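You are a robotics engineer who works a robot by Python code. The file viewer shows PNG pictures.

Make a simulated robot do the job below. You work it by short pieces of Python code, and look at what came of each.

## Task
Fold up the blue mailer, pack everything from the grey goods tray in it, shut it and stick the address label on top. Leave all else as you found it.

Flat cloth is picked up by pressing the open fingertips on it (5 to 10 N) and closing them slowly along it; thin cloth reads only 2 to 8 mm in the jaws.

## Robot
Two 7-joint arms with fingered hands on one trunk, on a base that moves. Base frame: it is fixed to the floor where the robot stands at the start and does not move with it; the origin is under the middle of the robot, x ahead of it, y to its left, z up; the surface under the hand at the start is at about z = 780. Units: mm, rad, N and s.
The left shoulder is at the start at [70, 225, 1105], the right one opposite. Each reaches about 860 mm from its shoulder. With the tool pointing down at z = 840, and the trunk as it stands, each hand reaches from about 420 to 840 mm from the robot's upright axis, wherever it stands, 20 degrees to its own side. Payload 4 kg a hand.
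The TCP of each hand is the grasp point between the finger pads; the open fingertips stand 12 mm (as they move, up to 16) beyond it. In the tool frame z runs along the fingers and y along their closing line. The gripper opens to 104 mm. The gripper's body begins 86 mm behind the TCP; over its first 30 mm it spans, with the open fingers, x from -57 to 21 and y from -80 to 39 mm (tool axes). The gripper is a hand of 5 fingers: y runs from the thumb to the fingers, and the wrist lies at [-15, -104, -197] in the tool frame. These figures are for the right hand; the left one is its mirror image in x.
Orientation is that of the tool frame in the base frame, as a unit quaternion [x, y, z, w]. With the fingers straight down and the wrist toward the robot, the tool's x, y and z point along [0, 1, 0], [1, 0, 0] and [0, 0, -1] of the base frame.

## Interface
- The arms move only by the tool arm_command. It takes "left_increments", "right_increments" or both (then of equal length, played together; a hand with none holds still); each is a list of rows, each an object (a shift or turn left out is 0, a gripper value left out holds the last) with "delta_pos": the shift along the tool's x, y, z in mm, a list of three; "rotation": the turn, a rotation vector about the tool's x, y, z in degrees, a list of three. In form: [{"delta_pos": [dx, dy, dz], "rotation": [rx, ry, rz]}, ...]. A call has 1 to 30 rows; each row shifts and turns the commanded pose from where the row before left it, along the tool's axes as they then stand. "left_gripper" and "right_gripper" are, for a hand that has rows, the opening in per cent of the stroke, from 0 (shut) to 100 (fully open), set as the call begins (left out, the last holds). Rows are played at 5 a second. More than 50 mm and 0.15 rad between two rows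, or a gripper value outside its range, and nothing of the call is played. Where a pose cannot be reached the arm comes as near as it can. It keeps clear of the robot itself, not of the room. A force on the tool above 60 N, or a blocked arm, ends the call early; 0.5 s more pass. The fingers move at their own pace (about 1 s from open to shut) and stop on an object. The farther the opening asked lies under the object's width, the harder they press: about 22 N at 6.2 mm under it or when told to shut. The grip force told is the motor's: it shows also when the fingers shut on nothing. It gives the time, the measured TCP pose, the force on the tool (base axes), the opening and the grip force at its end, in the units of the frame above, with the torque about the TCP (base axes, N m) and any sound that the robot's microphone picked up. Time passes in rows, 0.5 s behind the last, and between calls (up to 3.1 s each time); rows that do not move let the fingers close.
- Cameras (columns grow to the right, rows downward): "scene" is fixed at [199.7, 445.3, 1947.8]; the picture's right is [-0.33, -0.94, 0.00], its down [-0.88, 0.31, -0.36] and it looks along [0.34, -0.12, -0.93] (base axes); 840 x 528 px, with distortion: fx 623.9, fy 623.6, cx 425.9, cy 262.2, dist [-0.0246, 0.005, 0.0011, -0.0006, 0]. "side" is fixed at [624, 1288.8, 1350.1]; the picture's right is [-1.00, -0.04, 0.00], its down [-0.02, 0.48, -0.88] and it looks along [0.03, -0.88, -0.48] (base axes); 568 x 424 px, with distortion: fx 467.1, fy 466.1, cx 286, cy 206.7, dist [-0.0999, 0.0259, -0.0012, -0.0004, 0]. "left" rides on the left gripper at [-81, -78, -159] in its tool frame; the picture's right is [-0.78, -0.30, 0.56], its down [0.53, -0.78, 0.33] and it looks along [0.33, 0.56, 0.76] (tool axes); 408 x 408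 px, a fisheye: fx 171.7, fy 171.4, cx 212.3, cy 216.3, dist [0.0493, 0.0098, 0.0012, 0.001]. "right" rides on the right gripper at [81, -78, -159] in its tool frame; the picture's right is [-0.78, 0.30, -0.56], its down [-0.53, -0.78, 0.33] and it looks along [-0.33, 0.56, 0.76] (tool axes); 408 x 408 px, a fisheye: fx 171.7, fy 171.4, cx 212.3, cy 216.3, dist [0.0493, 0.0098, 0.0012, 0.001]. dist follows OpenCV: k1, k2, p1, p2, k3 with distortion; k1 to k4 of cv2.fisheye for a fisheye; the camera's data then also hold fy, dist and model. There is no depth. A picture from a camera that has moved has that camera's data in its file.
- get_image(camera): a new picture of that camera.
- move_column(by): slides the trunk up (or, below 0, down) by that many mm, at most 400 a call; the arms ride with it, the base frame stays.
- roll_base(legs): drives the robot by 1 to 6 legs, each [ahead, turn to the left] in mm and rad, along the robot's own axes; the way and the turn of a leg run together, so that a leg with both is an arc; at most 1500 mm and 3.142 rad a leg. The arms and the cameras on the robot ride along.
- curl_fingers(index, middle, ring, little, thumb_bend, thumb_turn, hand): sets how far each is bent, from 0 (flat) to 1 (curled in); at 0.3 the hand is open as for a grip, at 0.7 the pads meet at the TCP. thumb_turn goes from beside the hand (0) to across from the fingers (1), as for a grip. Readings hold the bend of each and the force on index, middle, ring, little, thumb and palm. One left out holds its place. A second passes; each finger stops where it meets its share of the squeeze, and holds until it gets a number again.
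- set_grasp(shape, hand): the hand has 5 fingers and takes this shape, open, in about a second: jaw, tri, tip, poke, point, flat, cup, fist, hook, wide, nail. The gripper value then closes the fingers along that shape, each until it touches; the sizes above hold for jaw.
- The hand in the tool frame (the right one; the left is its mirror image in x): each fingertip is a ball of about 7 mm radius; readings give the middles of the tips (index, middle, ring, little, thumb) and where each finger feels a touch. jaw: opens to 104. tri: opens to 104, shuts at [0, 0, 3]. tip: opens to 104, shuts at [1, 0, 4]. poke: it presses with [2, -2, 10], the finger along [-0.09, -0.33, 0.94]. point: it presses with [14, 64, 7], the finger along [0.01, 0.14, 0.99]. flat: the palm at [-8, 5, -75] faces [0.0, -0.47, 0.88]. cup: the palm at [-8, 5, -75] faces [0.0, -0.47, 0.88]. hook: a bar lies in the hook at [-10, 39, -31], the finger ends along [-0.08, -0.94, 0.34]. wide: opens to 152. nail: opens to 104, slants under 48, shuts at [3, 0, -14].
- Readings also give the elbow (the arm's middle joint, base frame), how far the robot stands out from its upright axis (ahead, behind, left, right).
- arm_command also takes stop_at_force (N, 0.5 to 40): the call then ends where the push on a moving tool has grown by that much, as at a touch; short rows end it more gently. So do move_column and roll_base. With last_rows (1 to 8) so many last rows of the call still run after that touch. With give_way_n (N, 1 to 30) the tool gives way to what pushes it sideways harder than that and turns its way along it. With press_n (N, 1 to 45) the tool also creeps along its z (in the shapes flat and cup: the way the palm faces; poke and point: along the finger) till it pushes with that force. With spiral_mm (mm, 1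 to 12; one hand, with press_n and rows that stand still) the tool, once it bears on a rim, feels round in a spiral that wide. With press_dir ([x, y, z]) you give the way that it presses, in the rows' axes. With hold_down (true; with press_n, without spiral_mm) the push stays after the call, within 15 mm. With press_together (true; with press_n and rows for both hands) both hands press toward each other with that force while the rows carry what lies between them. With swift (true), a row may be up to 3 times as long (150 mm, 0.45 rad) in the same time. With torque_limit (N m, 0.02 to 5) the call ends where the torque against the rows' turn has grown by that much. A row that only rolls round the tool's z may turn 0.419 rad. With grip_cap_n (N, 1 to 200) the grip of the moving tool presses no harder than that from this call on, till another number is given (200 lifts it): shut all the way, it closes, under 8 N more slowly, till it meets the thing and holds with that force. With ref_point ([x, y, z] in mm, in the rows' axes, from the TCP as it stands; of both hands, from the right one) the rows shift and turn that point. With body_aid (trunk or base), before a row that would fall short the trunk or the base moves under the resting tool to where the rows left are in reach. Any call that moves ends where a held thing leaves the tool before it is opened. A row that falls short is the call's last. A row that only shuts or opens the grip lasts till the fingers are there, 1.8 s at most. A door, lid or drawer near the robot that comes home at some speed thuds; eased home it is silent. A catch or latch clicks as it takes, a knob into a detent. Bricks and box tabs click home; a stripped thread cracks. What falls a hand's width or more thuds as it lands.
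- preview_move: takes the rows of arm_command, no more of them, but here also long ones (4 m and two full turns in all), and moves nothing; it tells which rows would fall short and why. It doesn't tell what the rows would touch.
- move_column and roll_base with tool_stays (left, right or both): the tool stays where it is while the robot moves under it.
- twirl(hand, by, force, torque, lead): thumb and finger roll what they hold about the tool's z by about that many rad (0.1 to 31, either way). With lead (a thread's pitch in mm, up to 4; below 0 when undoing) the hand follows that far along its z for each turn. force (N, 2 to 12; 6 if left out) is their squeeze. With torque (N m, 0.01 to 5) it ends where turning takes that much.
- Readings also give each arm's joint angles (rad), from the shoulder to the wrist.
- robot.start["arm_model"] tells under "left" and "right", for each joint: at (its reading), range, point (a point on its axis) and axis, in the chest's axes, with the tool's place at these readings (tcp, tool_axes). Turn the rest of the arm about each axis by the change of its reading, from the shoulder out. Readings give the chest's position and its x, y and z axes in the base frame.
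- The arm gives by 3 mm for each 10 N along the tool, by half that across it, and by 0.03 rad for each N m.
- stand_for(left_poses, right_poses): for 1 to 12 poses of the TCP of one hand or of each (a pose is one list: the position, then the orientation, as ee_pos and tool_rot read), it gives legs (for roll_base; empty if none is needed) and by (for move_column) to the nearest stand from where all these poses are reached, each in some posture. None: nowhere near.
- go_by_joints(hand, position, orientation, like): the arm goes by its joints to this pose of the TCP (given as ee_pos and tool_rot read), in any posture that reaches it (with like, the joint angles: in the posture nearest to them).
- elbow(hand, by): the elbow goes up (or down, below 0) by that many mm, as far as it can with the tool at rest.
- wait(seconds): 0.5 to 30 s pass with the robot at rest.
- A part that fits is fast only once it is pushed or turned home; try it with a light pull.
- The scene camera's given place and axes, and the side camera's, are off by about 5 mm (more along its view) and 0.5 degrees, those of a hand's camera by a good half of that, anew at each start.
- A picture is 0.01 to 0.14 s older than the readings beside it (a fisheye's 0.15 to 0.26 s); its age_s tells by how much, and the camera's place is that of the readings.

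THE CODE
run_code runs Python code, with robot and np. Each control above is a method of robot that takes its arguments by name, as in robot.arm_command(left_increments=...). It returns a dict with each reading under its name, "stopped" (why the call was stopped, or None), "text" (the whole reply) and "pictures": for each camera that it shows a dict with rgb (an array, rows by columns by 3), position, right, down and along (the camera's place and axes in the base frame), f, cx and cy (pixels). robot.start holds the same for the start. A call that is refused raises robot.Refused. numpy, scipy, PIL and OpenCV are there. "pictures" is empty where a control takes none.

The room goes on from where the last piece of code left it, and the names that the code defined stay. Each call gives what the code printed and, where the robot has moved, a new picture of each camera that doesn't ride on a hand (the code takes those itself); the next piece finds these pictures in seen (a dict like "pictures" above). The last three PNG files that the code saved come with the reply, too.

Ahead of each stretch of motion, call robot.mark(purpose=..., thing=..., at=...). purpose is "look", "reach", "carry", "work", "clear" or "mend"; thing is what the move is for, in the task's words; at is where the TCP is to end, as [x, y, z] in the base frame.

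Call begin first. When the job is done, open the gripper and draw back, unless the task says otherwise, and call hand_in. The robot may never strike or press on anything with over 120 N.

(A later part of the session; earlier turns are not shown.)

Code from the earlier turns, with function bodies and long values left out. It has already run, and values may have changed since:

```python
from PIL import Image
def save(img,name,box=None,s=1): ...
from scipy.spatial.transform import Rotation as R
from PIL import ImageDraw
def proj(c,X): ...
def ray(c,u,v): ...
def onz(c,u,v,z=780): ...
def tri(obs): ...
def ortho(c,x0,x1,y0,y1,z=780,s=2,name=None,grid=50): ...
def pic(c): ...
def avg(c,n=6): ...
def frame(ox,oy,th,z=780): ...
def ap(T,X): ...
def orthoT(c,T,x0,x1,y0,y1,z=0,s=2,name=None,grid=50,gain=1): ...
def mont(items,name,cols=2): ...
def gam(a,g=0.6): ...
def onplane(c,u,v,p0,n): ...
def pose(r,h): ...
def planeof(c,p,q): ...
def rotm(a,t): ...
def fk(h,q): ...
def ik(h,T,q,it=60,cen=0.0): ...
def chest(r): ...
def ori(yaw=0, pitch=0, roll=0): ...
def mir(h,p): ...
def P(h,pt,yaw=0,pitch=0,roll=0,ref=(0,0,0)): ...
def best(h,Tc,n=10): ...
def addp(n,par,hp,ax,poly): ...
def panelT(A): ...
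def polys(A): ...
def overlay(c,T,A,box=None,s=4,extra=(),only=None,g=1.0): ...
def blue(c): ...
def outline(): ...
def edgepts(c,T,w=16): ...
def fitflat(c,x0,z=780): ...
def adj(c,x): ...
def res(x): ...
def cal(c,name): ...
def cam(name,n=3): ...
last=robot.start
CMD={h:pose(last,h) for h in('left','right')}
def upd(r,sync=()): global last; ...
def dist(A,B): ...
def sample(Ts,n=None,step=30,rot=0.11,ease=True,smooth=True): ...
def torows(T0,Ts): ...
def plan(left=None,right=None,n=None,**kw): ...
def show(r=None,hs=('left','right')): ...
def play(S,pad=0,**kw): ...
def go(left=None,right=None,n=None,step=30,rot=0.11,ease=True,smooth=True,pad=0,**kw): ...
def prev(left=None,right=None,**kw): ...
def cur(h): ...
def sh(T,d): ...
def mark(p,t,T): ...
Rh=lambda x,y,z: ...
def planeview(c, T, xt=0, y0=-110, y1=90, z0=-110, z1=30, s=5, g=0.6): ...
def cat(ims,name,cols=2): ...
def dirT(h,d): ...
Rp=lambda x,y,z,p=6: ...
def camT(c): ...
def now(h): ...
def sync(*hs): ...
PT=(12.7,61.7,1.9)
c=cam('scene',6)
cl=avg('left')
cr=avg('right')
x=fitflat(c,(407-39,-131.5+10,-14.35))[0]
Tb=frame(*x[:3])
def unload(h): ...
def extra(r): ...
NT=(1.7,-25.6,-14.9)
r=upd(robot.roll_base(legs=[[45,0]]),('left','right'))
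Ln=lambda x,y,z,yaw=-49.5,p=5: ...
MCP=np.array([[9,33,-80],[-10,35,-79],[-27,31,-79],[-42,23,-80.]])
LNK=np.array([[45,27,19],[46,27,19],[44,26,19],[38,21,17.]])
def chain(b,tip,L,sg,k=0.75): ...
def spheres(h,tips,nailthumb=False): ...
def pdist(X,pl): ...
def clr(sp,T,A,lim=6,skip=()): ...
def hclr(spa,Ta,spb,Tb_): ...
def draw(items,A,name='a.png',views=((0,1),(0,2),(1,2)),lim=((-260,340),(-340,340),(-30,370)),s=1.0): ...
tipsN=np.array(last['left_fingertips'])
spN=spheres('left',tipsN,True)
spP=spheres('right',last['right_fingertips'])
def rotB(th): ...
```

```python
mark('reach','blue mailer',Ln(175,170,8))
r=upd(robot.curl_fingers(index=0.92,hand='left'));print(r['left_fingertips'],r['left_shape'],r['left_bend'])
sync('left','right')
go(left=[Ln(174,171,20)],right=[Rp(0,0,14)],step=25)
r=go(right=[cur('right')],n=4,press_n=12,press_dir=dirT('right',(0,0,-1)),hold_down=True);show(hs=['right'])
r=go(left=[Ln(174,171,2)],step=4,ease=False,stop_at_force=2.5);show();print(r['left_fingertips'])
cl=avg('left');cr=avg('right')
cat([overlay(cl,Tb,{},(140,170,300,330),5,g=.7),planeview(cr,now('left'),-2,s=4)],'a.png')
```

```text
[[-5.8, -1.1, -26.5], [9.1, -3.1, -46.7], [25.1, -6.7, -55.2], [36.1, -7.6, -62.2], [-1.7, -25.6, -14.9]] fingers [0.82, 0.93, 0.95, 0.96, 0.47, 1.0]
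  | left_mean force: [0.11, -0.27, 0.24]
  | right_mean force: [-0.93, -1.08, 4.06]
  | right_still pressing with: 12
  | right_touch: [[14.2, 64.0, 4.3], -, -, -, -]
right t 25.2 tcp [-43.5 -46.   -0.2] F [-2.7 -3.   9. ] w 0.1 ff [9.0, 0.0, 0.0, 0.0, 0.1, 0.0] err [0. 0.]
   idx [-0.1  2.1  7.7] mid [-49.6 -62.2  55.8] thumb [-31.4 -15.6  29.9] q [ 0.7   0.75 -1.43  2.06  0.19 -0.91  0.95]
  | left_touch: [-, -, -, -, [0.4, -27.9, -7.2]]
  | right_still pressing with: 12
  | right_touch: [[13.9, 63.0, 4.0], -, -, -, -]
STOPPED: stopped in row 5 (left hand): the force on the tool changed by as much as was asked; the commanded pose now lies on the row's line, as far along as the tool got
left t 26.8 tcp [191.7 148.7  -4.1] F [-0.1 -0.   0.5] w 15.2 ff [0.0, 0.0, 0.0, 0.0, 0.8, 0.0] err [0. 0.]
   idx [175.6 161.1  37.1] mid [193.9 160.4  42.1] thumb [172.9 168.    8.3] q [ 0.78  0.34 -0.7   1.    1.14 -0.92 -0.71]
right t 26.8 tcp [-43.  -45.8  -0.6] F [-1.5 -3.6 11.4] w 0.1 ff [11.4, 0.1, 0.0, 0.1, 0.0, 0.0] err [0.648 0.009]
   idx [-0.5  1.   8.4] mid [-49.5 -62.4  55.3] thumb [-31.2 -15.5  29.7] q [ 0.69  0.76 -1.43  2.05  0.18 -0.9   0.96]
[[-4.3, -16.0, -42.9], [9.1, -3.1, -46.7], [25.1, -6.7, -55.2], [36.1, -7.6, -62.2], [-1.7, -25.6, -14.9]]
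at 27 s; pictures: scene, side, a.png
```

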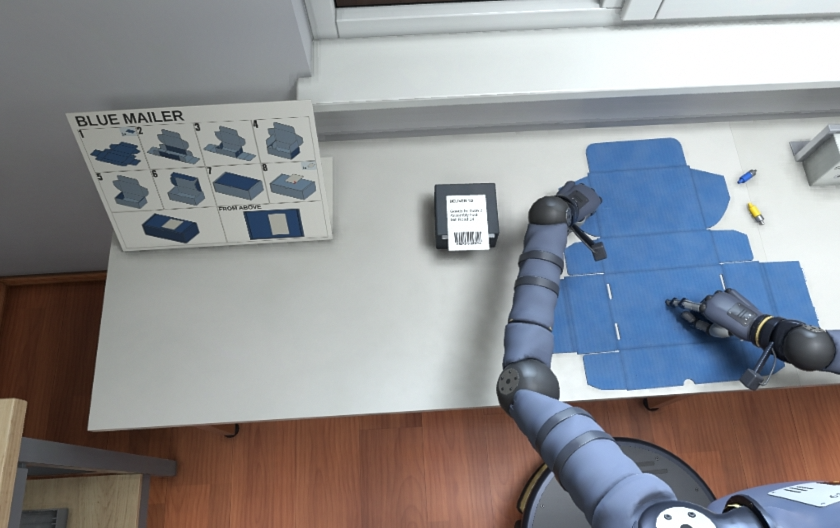

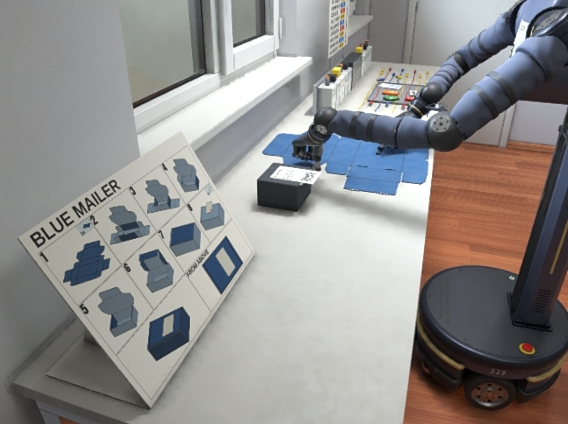

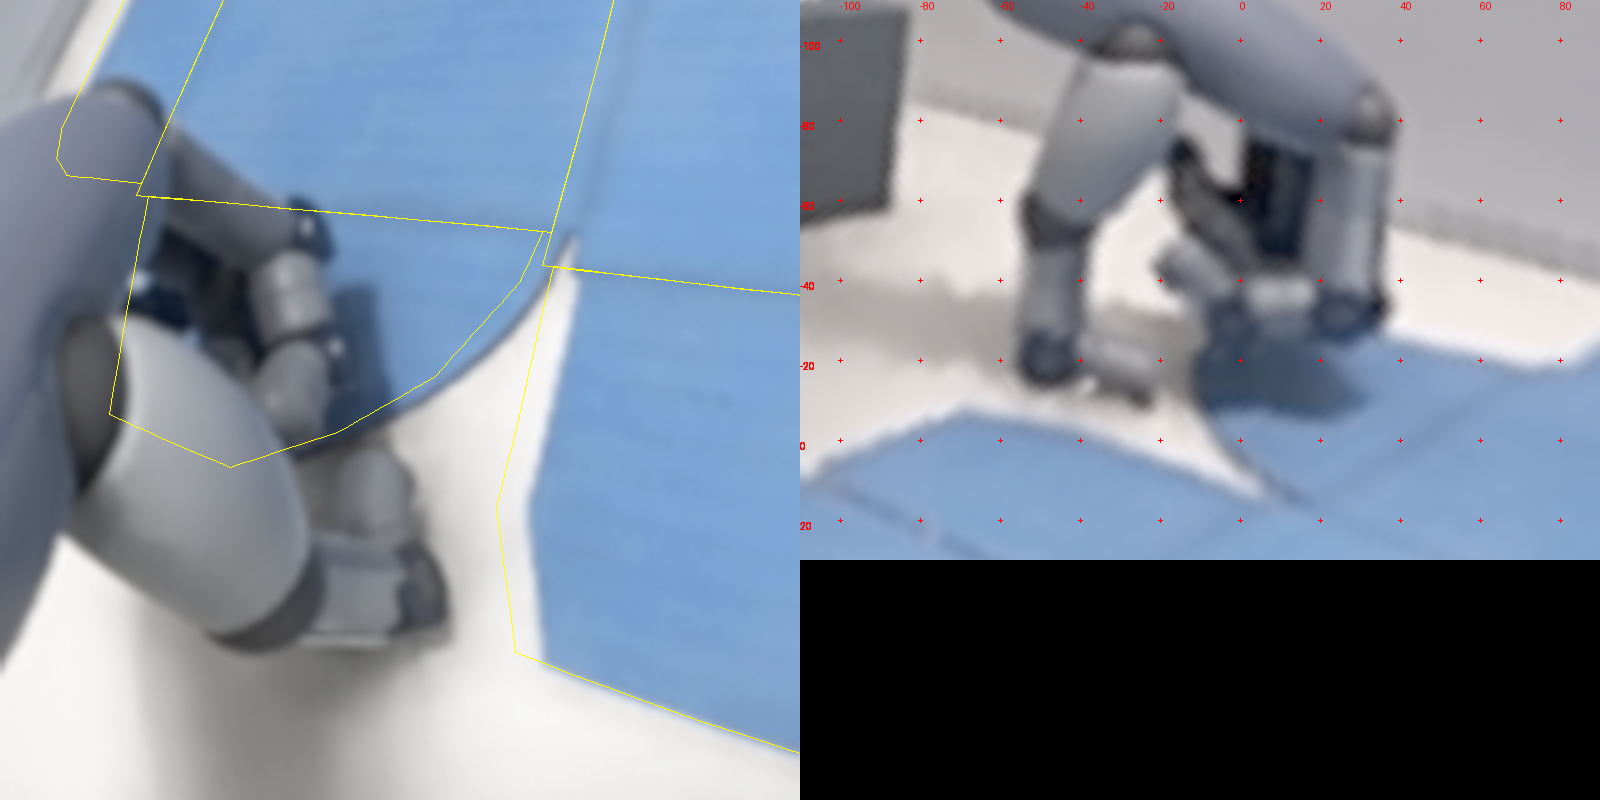

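```python
c=cam('scene',6);print(fitflat(c,(373,-123.4,-14.47)));print(fitflat(cl,(373,-123.4,-14.47)),fitflat(cr,(373,-123.4,-14.47)))
dv=np.array([np.cos(np.radians(-49.5)),np.sin(np.radians(-49.5)),0])
mark('work','blue mailer',sh(cur('left'),dv*16))
r=go(left=[cur('left'),sh(cur('left'),dv*15)],n=8,ease=False,pad=2,press_n=3,press_dir=dirT('left',(0,0,-1)));show();print(r['left_fingertips'])
cl=avg('left');cr=avg('right')
cat([overlay(cl,Tb,None,(140,170,300,330),5,g=.7),planeview(cr,now('left'),-2,-70,50,-70,30,s=7)],'a.png')
```

```text
(array([ 368.752, -123.604,  -14.14 ,    1.   ]), 57, np.float64(1.15))
(array([ 367.46 , -121.821,  -14.313,    1.001]), 33, np.float64(1.13)) (array([ 370.012, -122.896,  -14.288,    1.013]), 67, np.float64(1.12))
  | left_mean force: [-1.6, 4.09, 4.35]
  | left_touch: [-, -, -, -, [-2.7, -24.6, -7.9]]
  | right_mean force: [-0.98, -2.02, 12.42]
  | right_still pressing with: 12
  | right_touch: [[14.3, 62.5, 3.7], -, -, -, -]
left t 28.9 tcp [199.6 138.8  -5.6] F [-2.3  3.4  4.4] w 15.5 ff [0.1, 0.1, 0.0, 0.0, 6.1, 0.1] err [0. 0.]
   idx [183.5 150.8  35.8] mid [201.9 150.1  40.7] thumb [179.  159.5   7.1] q [ 0.81  0.3  -0.7   0.94  1.13 -0.91 -0.72]
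right t 28.9 tcp [-42.8 -44.   -0.4] F [-0.4 -2.2 11.6] w 0.1 ff [11.9, 0.0, 0.0, 0.0, 0.0, 0.0] err [2.09  0.014]
   idx [-0.2  2.7  8.9] mid [-49.5 -60.8  55.4] thumb [-31.  -13.9  30.1] q [ 0.69  0.76 -1.43  2.05  0.18 -0.9   0.96]
[[-4.3, -16.0, -42.9], [9.1, -3.1, -46.7], [25.1, -6.7, -55.2], [36.1, -7.6, -62.2], [-2.1, -28.0, -15.2]]
at 29 s; pictures: scene, side, a.png
```

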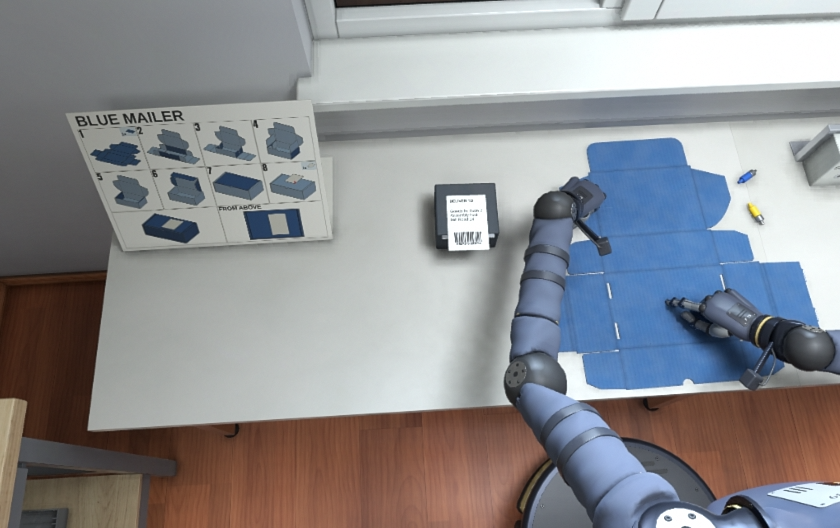

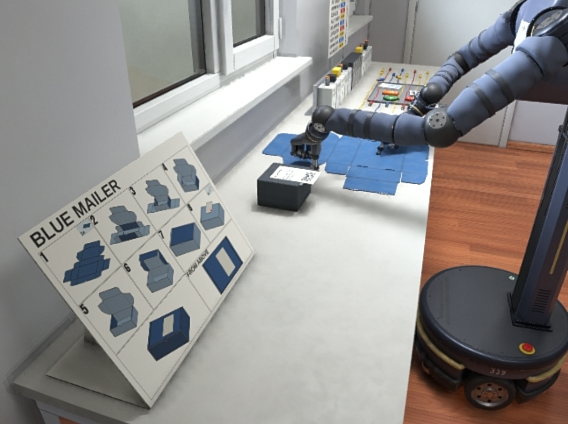

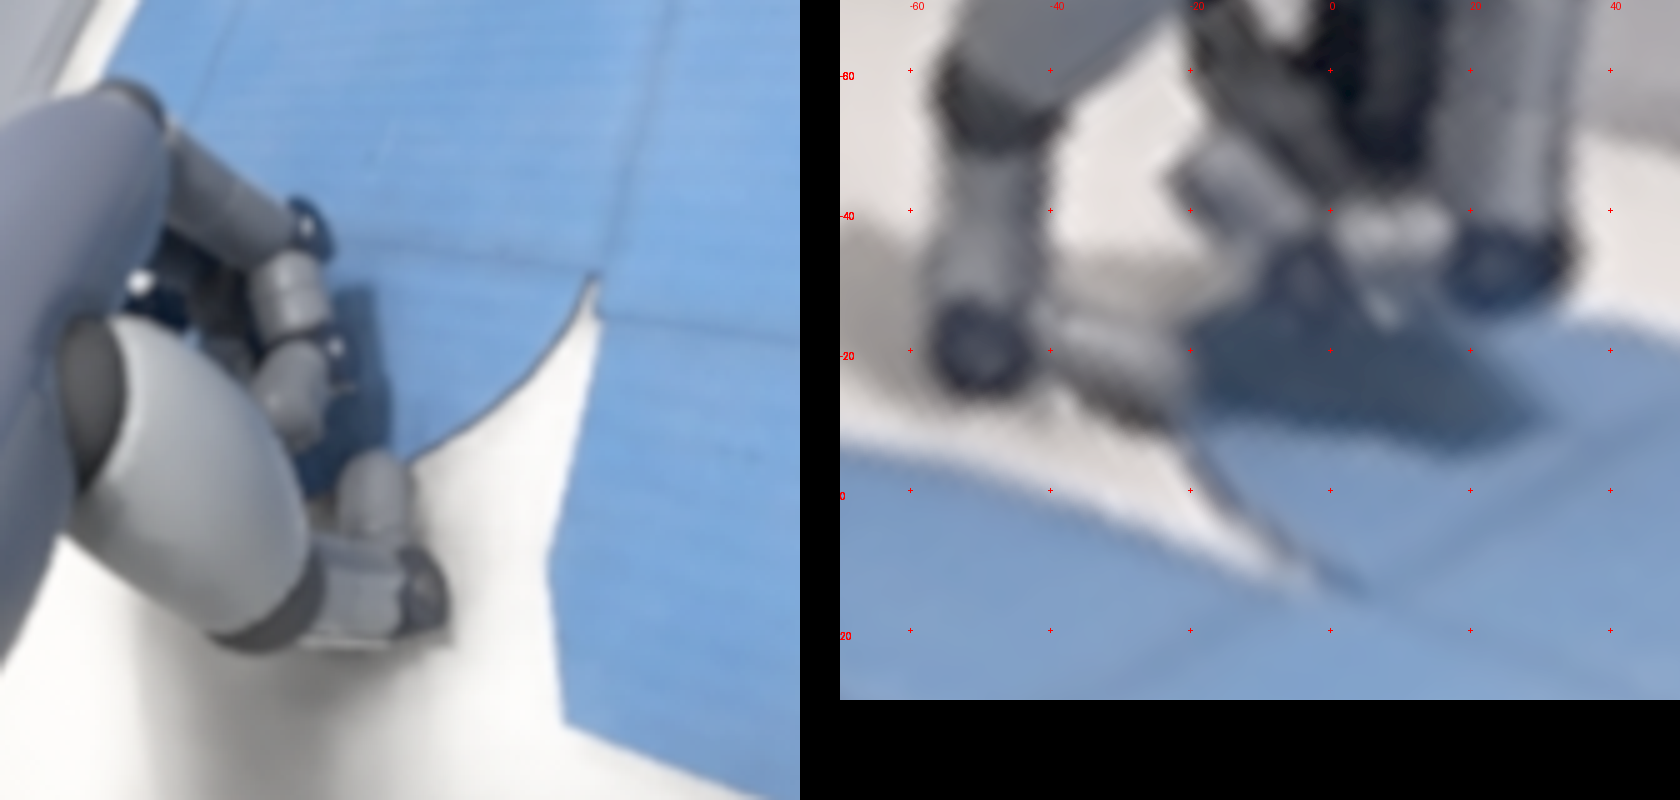

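```python
c=cam('scene',6);x=fitflat(c,(369,-123.6,-14.2));print(x,fitflat(cl,x[0][:3]),fitflat(cr,x[0][:3]));Tb=frame(*x[0][:3])
def rotabout(T,pt,axis,deg):
    M=np.eye(4);M[:3,:3]=rotm(np.array(axis,float)/np.linalg.norm(axis),np.radians(deg));M[:3,3]=np.array(pt)-M[:3,:3]@np.array(pt);return M@T
T0=cur('left');nl=ap(T0,[-2,-24,-8]);axp=np.cross(dv,[0,0,1])
W=[sh(rotabout(T0,nl,axp,a),np.array([0,0,z])+dv*d) for a,z,d in[(3,5,1),(12,12,2),(20,20,3)]]
r=go(left=W,n=10,ease=False,pad=3);show();print(r['left_fingertips'])
cl=avg('left');cr=avg('right')
cat([overlay(cl,Tb,{},(140,170,300,330),5,g=.7),planeview(cr,now('left'),-2,-70,50,-70,30,s=7)],'a.png')
```

```text
(array([ 369.237, -123.61 ,  -14.507,    1.   ]), 56, np.float64(1.41)) (array([ 368.046, -122.05 ,  -14.727,    0.998]), 32, np.float64(1.18)) (array([ 371.254, -122.345,  -14.517,    1.016]), 66, np.float64(1.21))
  | left_mean force: [-0.05, 0.03, 0.32]
  | right_mean force: [0.07, -1.21, 11.89]
  | right_still pressing with: 12
  | right_touch: [[15.1, 63.9, 3.7], -, -, -, -]
left t 32.0 tcp [207.2 138.3  23. ] F [ 0.4  1.6 -0.6] w 15.5 ff [0.0, 0.0, 0.1, 0.0, 0.0, 0.1] err [2.015 0.009]
   idx [182.9 160.6  55.1] mid [199.7 161.7  63.9] thumb [186.4 159.8  25.4] q [ 0.64  0.35 -0.51  1.06  1.42 -0.77 -1.03]
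right t 32.0 tcp [-36.7 -42.8  -1.2] F [ 1.  -0.6 10.3] w 95.9 ff [11.2, 0.0, 0.0, 0.0, 0.0, 0.1] err [3.895 0.011]
   idx [5.9 3.9 8. ] mid [-43.2 -59.5  54.6] thumb [-24.8 -12.7  29.2] q [ 0.69  0.75 -1.43  2.05  0.18 -0.9   0.96]
[[-4.3, -16.0, -42.9], [9.1, -3.1, -46.7], [25.1, -6.7, -55.2], [36.1, -7.6, -62.2], [-1.9, -26.0, -14.8]]
at 32 s; pictures: scene, side, a.png
```

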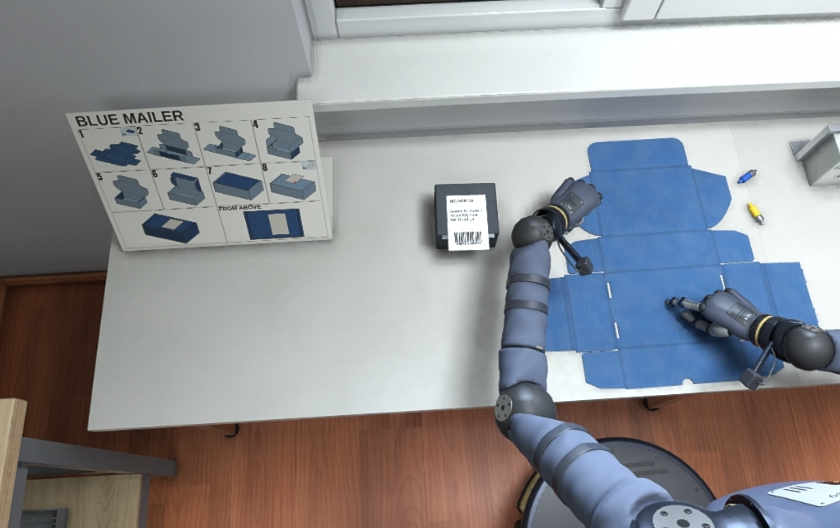

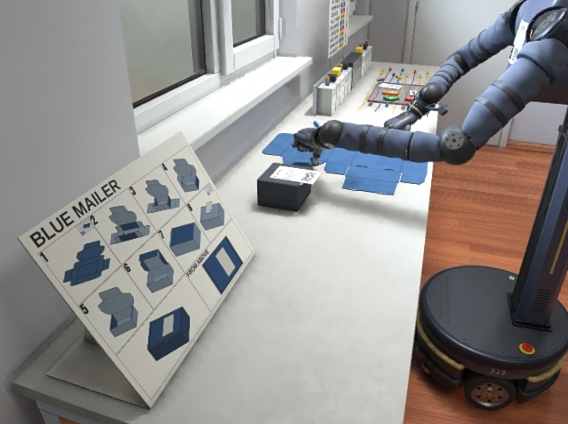

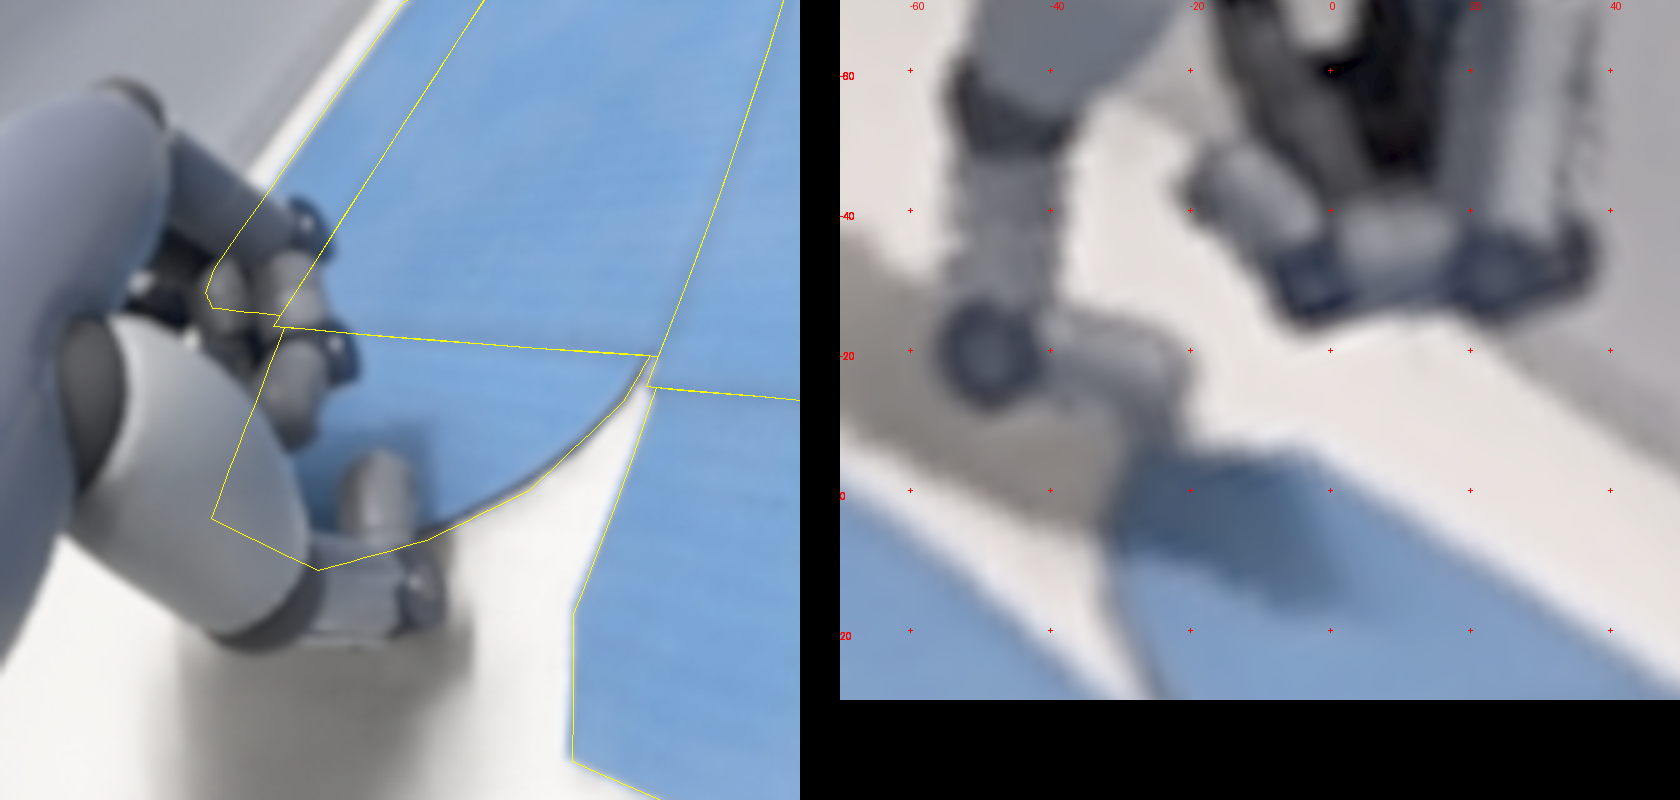

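```python
Pt=lambda h,x,y,z,yaw,p=0,roll=0:P(h,(x,y,z),yaw,p,roll,PT)
dv=np.array([0.5,-0.866,0]);e0=np.array([208,171,0.])
sync('left');unload('right')
mark('mend','blue mailer',Pt('left',*(e0-dv*16+[0,0,8]),-60,-3))
Lw=lambda d,z,p=-3:Pt('left',*(e0+dv*d+[0,0,z]),-60,p)
prev(left=[sh(cur('left'),(-5,8,20)),Lw(-18,45)],right=[sh(cur('right'),(0,0,20)),Rp(110,20,40),Rp(215,50,18)])
go(left=[sh(cur('left'),(-5,8,20)),Lw(-18,45)],right=[sh(cur('right'),(0,0,20)),Rp(110,20,40),Rp(215,50,18)])
r=upd(robot.set_grasp(shape='point',hand='left'));sync('left','right')
r=go(right=[Rp(215,50,13)],n=5,press_n=12,press_dir=dirT('right',(0,0,-1)),hold_down=True);show(hs=['right'])
c=cam('scene',6);x=fitflat(c,(369,-123.6,-14.5));print(x);Tb=frame(*x[0][:3])
go(left=[Lw(-17,17)],step=14)
r=go(left=[Lw(-17,2)],step=4,ease=False,stop_at_force=2);show();print(r['left_fingertips'])
cl=avg('left');cr=avg('right')
cat([overlay(cl,Tb,{},(140,140,300,300),5,g=.7),planeview(cr,now('left'),-13,10,110,-60,30,s=8)],'a.png')
```

```text
10 rows: every row is in reach
left fingertips at the last pose, as now bent (base frame): [[596.0, 80.0, 872.0], [613.0, 72.0, 876.0], [627.0, 79.0, 884.0], [638.0, 83.0, 891.0], [595.0, 93.0, 845.0]]
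right fingertips at the last pose, as now bent (base frame): [[589.0, -128.0, 794.0], [527.0, -177.0, 844.0], [529.0, -192.0, 850.0], [533.0, -204.0, 854.0], [555.0, -137.0, 818.0]]
  | right_still pressing with: 12
  | right_touch: [[14.0, 64.0, 4.0], -, -, -, -]
right t 37.4 tcp [174.2   3.8  -0.6] F [-1.7 -2.8  8.9] w 0.0 ff [8.0, 0.1, 0.1, 0.0, 0.0, 0.1] err [0. 0.]
   idx [218.3  51.7   7.5] mid [168.  -12.6  55.4] thumb [186.2  34.1  29.5] q [ 1.01  0.35 -1.43  1.22  0.75 -0.62  0.49]
(array([ 370.107, -123.822,  -14.559,    0.999]), 78, np.float64(0.37))
  | right_still pressing with: 12
  | right_touch: [[15.0, 63.0, 4.0], -, -, -, -]
  | left_touch: [[-13.6, 63.4, 5.6], -, -, -, -]
  | right_still pressing with: 12
  | right_touch: [[13.8, 63.4, 3.6], -, -, -, -]
STOPPED: stopped in row 4 (left hand): the force on the tool changed by as much as was asked; the commanded pose now lies on the row's line, as far along as the tool got
left t 40.6 tcp [180.2 243.2   9. ] F [0.6 1.1 0.5] w 95.9 ff [0.9, 0.0, 0.0, 0.0, 0.0, 0.0] err [0. 0.]
   idx [199.4 183.3   6.1] mid [185.5 250.6  66.6] thumb [179.8 206.8  34.6] q [ 0.86  0.44 -0.68  0.88  1.26 -1.16 -1.  ]
right t 40.6 tcp [172.1   5.   -1.6] F [-1.2 -2.6 13.1] w 0.0 ff [12.8, 0.0, 0.0, 0.0, 0.0, 0.1] err [1.942 0.014]
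   idx [215.9  51.1   8. ] mid [165.4 -11.9  54.2] thumb [183.7  35.1  28.9] q [ 1.    0.35 -1.43  1.22  0.74 -0.6   0.5 ]
[[-13.6, 61.5, 0.0], [8.5, -6.3, -57.3], [24.4, -8.5, -61.5], [37.0, -9.7, -67.1], [-18.6, 30.1, -27.1]]
at 41 s; pictures: scene, side, a.png
```

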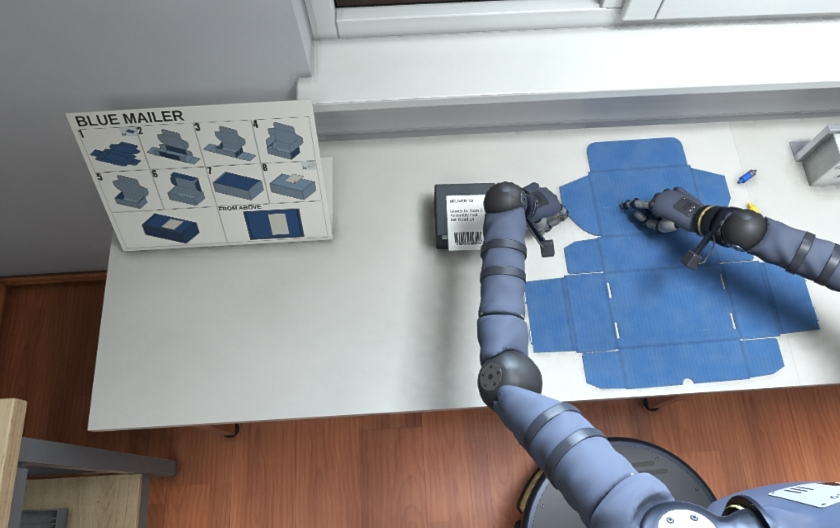

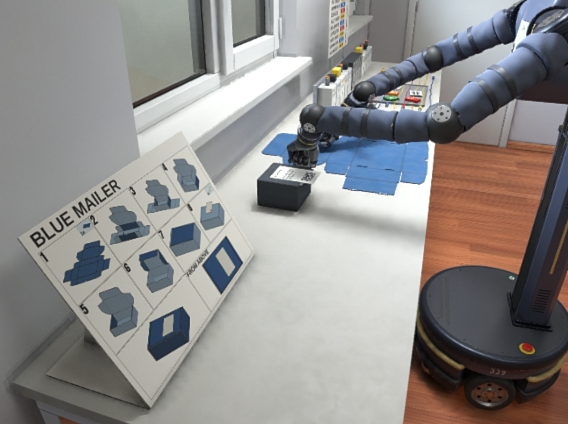

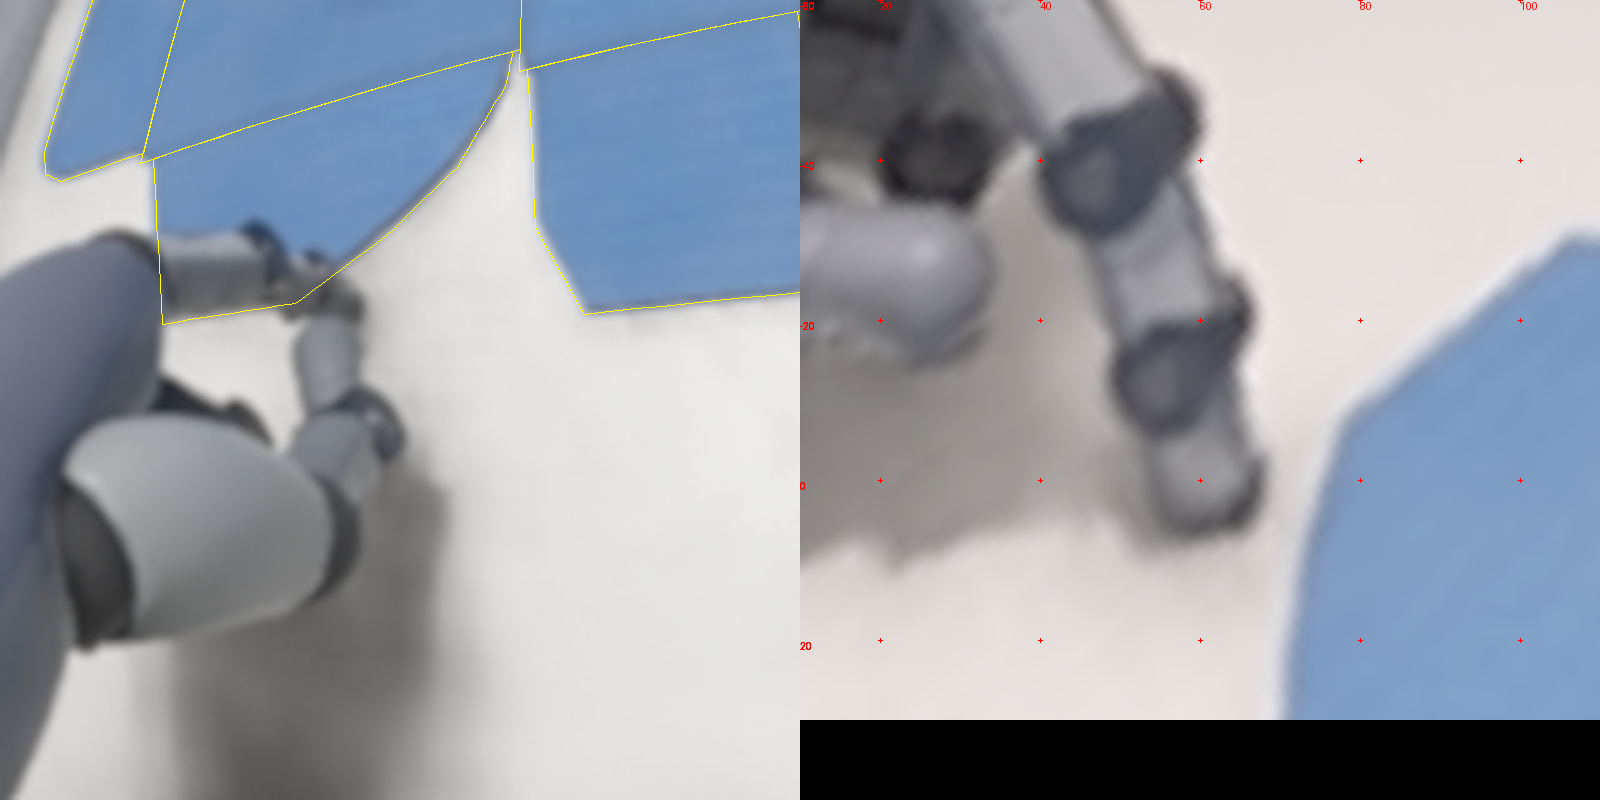

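```python
mark('work','blue mailer',sh(cur('left'),dv*14))
r=go(left=[cur('left'),sh(cur('left'),dv*15)],n=7,ease=False,pad=2,press_n=3,press_dir=dirT('left',(0,0,-1)));show();print(r['left_fingertips'])
cl=avg('left');cr=avg('right')
cat([overlay(cl,Tb,{},(140,140,300,300),5,g=.7),planeview(cr,now('left'),-13,10,110,-60,30,s=8)],'a.png')
```

```text
| left_mean force: [-2.43, 4.71, 4.88]
  | left_touch: [[-12.5, 65.4, 5.6], -, -, -, -]
  | right_mean force: [-0.26, -2.1, 11.66]
  | right_still pressing with: 12
  | right_touch: [[14.9, 64.0, 3.6], -, -, -, -]
left t 42.9 tcp [187.2 232.8   9.2] F [-4.3  5.7  5.7] w 95.9 ff [9.2, 0.0, 0.1, 0.0, 0.1, 0.1] err [0. 0.]
   idx [204.2 174.5   5.9] mid [192.5 240.2  66.8] thumb [186.5 196.4  34.9] q [ 0.88  0.41 -0.69  0.84  1.25 -1.15 -1.01]
right t 42.9 tcp [172.1   5.1  -1.8] F [-0.8 -2.2 11. ] w 96.0 ff [11.6, 0.0, 0.0, 0.0, 0.1, 0.0] err [2.01  0.012]
   idx [215.7  52.1   7.4] mid [165.4 -11.7  54. ] thumb [183.9  35.2  28.7] q [ 1.    0.35 -1.43  1.21  0.74 -0.6   0.5 ]
[[-14.3, 59.2, 0.6], [8.5, -6.3, -57.3], [24.4, -8.5, -61.5], [37.0, -9.7, -67.1], [-18.6, 30.1, -27.1]]
at 43 s; pictures: scene, side, a.png
```

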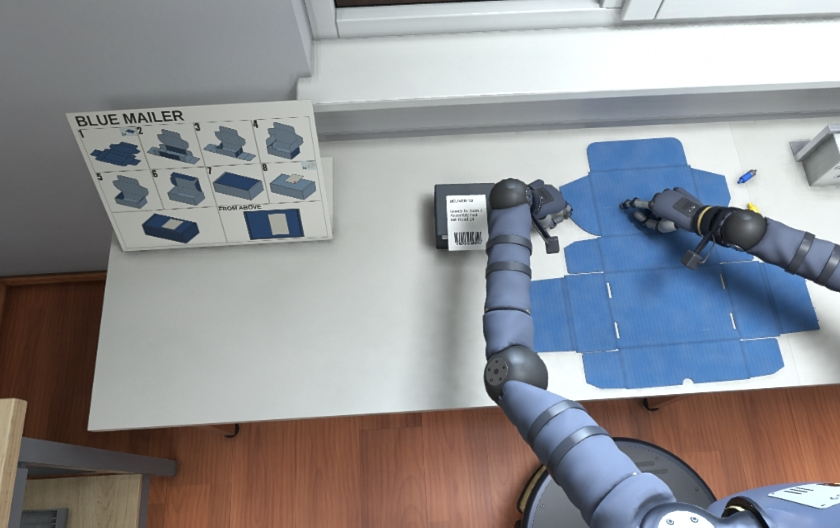

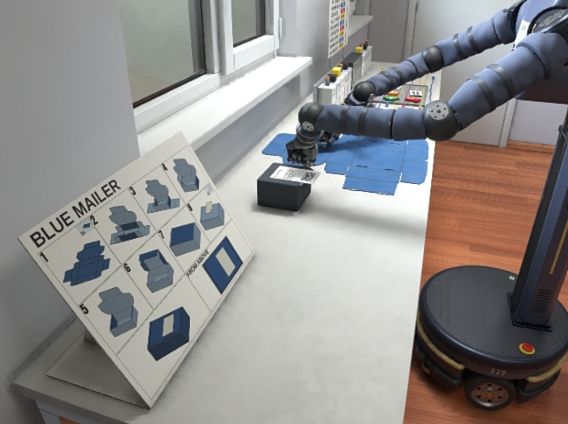

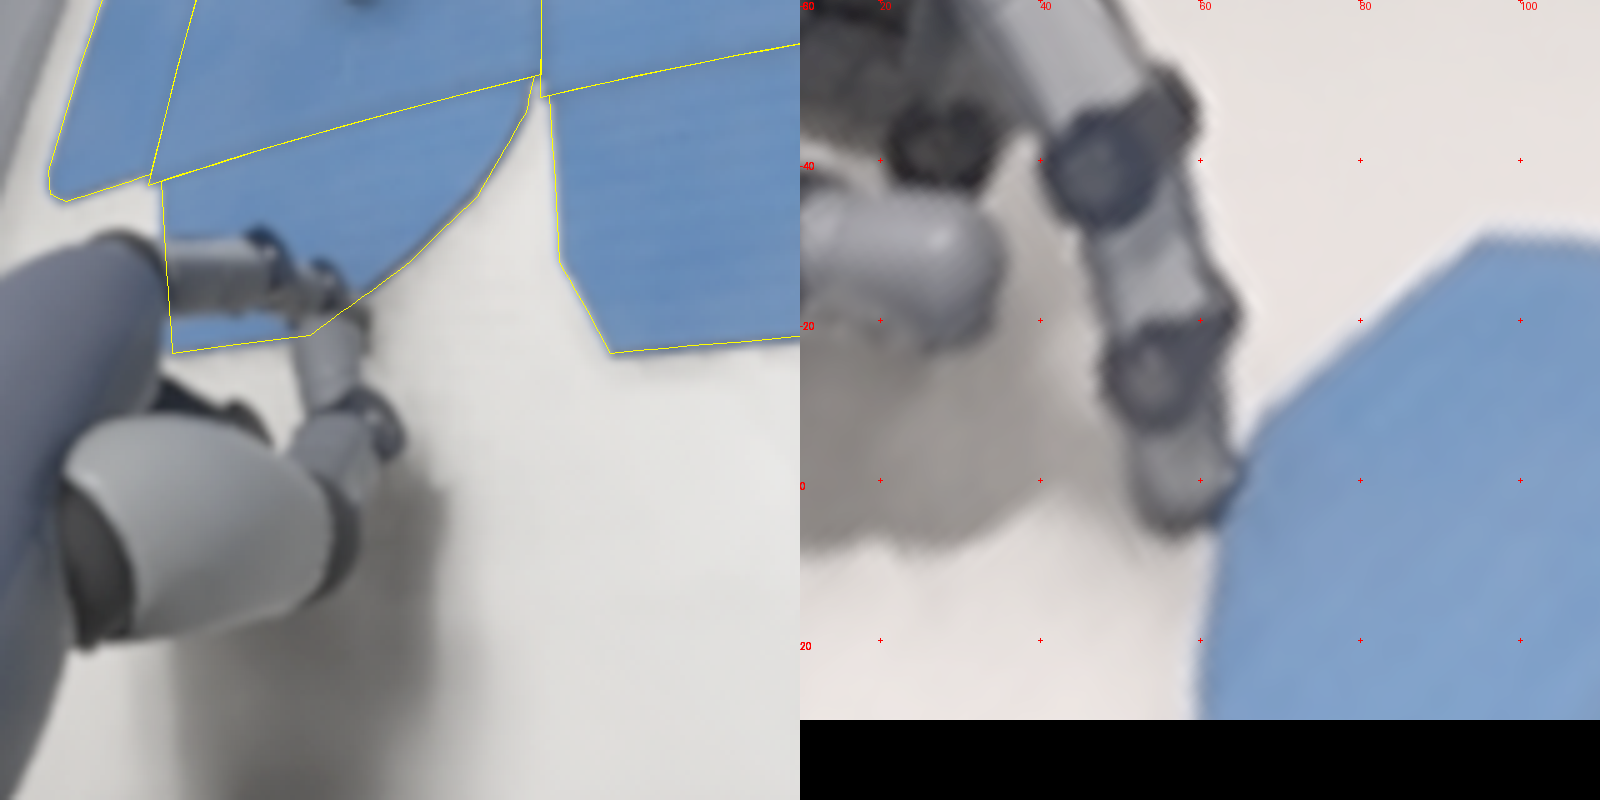

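```python
T0=cur('left');nl=ap(T0,[-13,65.4,5.6]);axp=np.cross(dv,[0,0,1])
W=[sh(rotabout(T0,nl,axp,a),np.array([0,0,z])+dv*d) for a,z,d in[(1,6,0.3),(6,15,1.5)]]
r=go(left=W,n=9,ease=False,pad=2,press_n=6,press_dir=dirT('left',dv));show();print(r['left_fingertips'])
cl=avg('left');cr=avg('right')
cat([overlay(cl,Tb,{},(140,140,300,300),5,g=.7),planeview(cr,now('left'),-13,10,110,-60,30,s=8)],'a.png')
```

```text
| left_mean force: [-0.47, 6.0, -0.56]
  | left_touch: [[-10.2, 69.6, 4.5], -, -, -, -]
  | right_mean force: [1.23, -3.34, 11.55]
  | right_still pressing with: 12
  | right_touch: [[15.4, 64.1, 4.9], -, -, -, -]
left t 45.6 tcp [187.8 232.8  14.2] F [-2.5  5.5 -1. ] w 95.9 ff [5.6, 0.0, 0.0, 0.1, 0.1, 0.0] err [0. 0.]
   idx [207.7 171.1  16.3] mid [190.6 244.8  71.1] thumb [186.3 198.6  42.7] q [ 0.84  0.43 -0.63  0.88  1.32 -1.13 -1.05]
right t 45.6 tcp [174.9   4.4  -1.2] F [ 2.  -2.9 12.9] w 96.0 ff [12.3, 0.0, 0.0, 0.0, 0.0, 0.0] err [1.806 0.017]
   idx [218.7  51.2   8.1] mid [168.  -12.4  54.6] thumb [186.8  34.4  29.3] q [ 1.    0.35 -1.42  1.21  0.74 -0.61  0.5 ]
[[-14.0, 63.3, 0.8], [8.5, -6.3, -57.3], [24.4, -8.5, -61.5], [37.0, -9.7, -67.1], [-18.6, 30.1, -27.1]]
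at 46 s; pictures: scene, side, a.png
```

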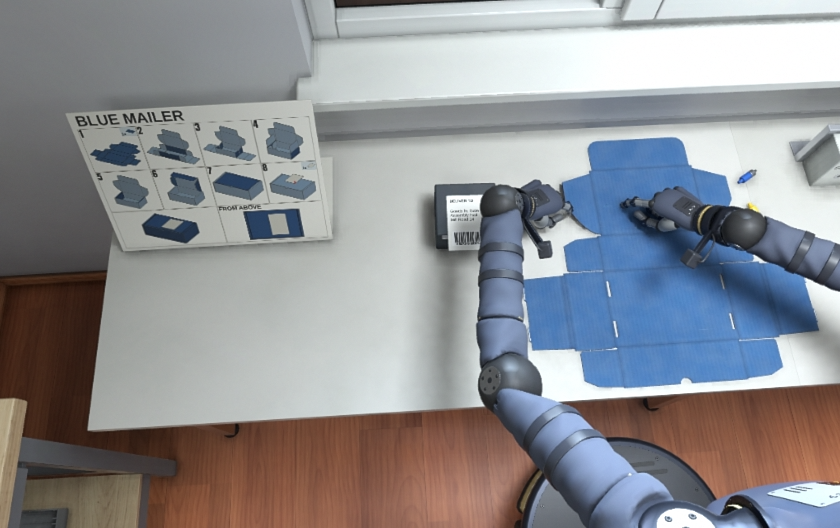

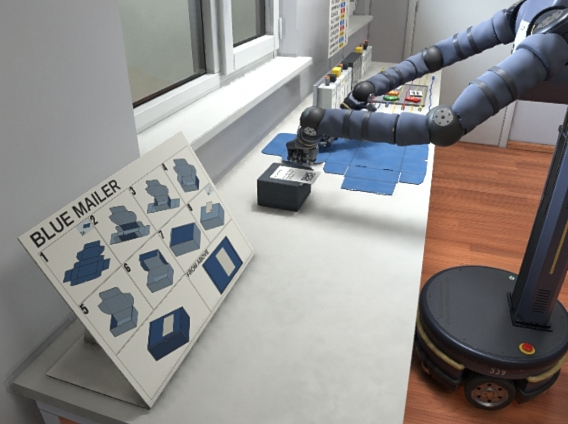

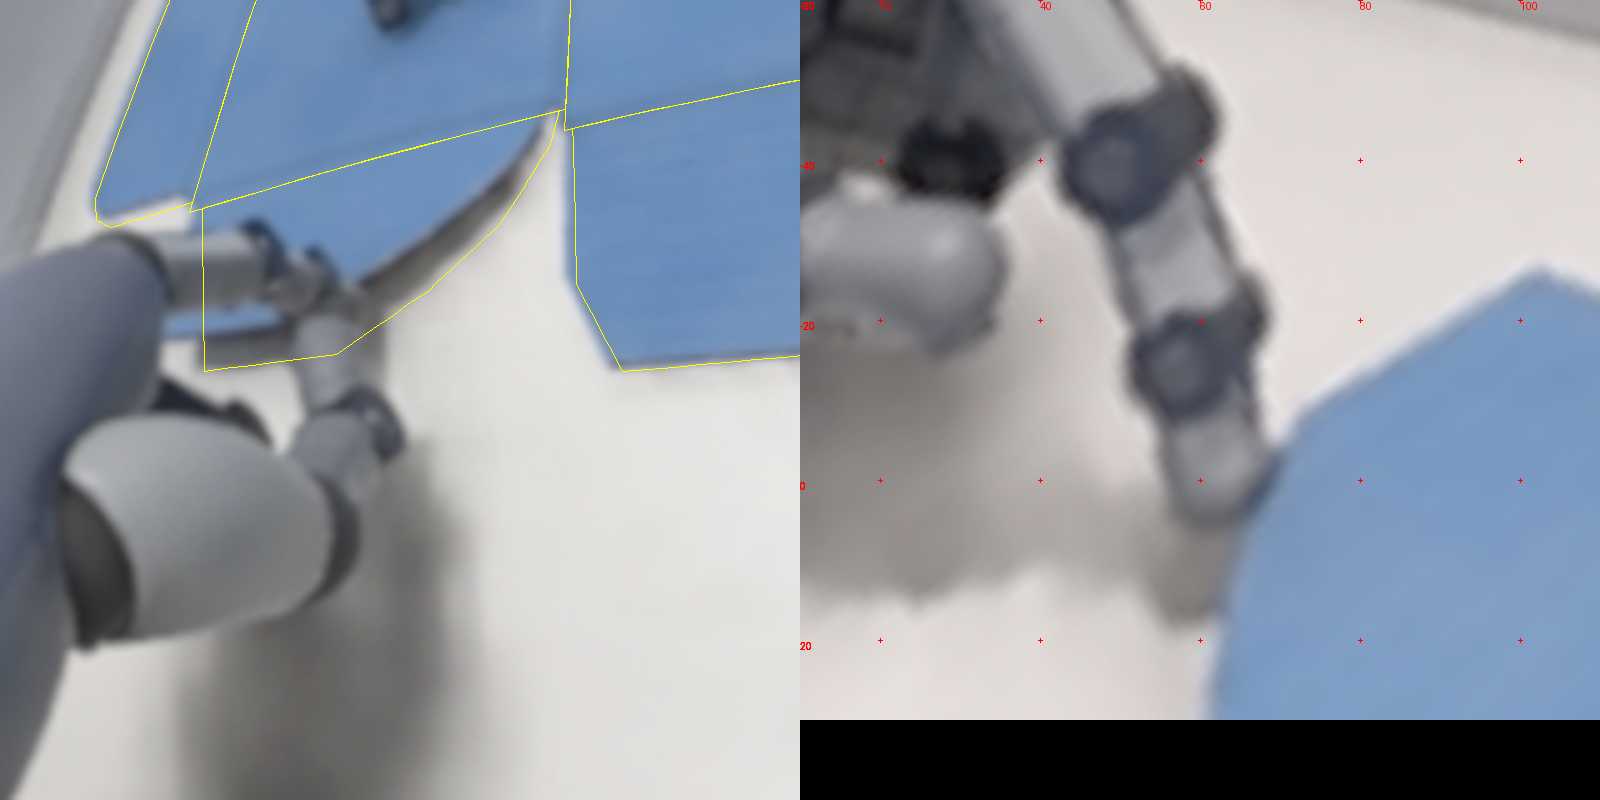

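```python
c=cam('scene',6);x=fitflat(c,(370,-123,-15.5));print(x);T0w=CMD['left'].copy();Tb=frame(*x[0][:3])
T0=cur('left');nl=ap(T0,[-10.2,69.6,4.5]);print(nl)
rr=np.hypot(nl[1]-110.5,nl[2]-1.4);a0=np.arctan2(nl[2]-1.4,nl[1]-110.5)
W=[sh(T0,(0,rr*(np.cos(a)-np.cos(a0)),rr*(np.sin(a)-np.sin(a0)))) for a in np.linspace(a0,np.radians(44),5)[1:]]
pd=np.array([0.35,-0.86,-0.37])
r=go(left=W,n=13,ease=False,pad=4,press_n=7,press_dir=dirT('left',pd));show();print(r['left_fingertips'])
cl=avg('left');cr=avg('right')
cat([overlay(cl,Tb,{'wL':44},(140,140,300,300),5,g=.7),overlay(cr,Tb,{'wL':44},(120,40,280,200),5,g=.7)],'a.png')
```

```text
(array([ 371.582, -122.732,  -15.315,    1.   ]), 73, np.float64(0.46))
[210.83232918 168.83027992  12.93724929]
  | left_mean force: [-1.37, 3.73, 1.14]
  | left_touch: [[-17.5, 68.6, 4.9], -, -, -, -]
  | right_mean force: [0.96, -3.28, 11.66]
  | right_still pressing with: 12
  | right_touch: [[15.1, 63.9, 3.9], -, -, -, -]
left t 49.5 tcp [183.9 215.3  46.5] F [-2.7  3.9  0.5] w 0.0 ff [4.3, 0.0, 0.1, 0.0, 0.1, 0.1] err [0. 0.]
   idx [203.  154.3  49.1] mid [186.5 227.7 103.4] thumb [182.5 181.2  75.2] q [ 0.86  0.44 -0.64  0.98  1.29 -1.16 -0.96]
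right t 49.5 tcp [173.6   4.9  -1.2] F [ 2.9 -2.5 10.7] w 96.0 ff [11.4, 0.0, 0.1, 0.1, 0.0, 0.1] err [1.643 0.017]
   idx [216.8  52.2   8.1] mid [166.9 -12.   54.6] thumb [185.1  35.   29.3] q [ 1.    0.35 -1.42  1.21  0.74 -0.61  0.51]
[[-14.7, 62.3, 0.7], [8.5, -6.3, -57.3], [24.4, -8.5, -61.5], [37.0, -9.7, -67.1], [-18.6, 30.1, -27.1]]
at 50 s; pictures: scene, side, a.png
```

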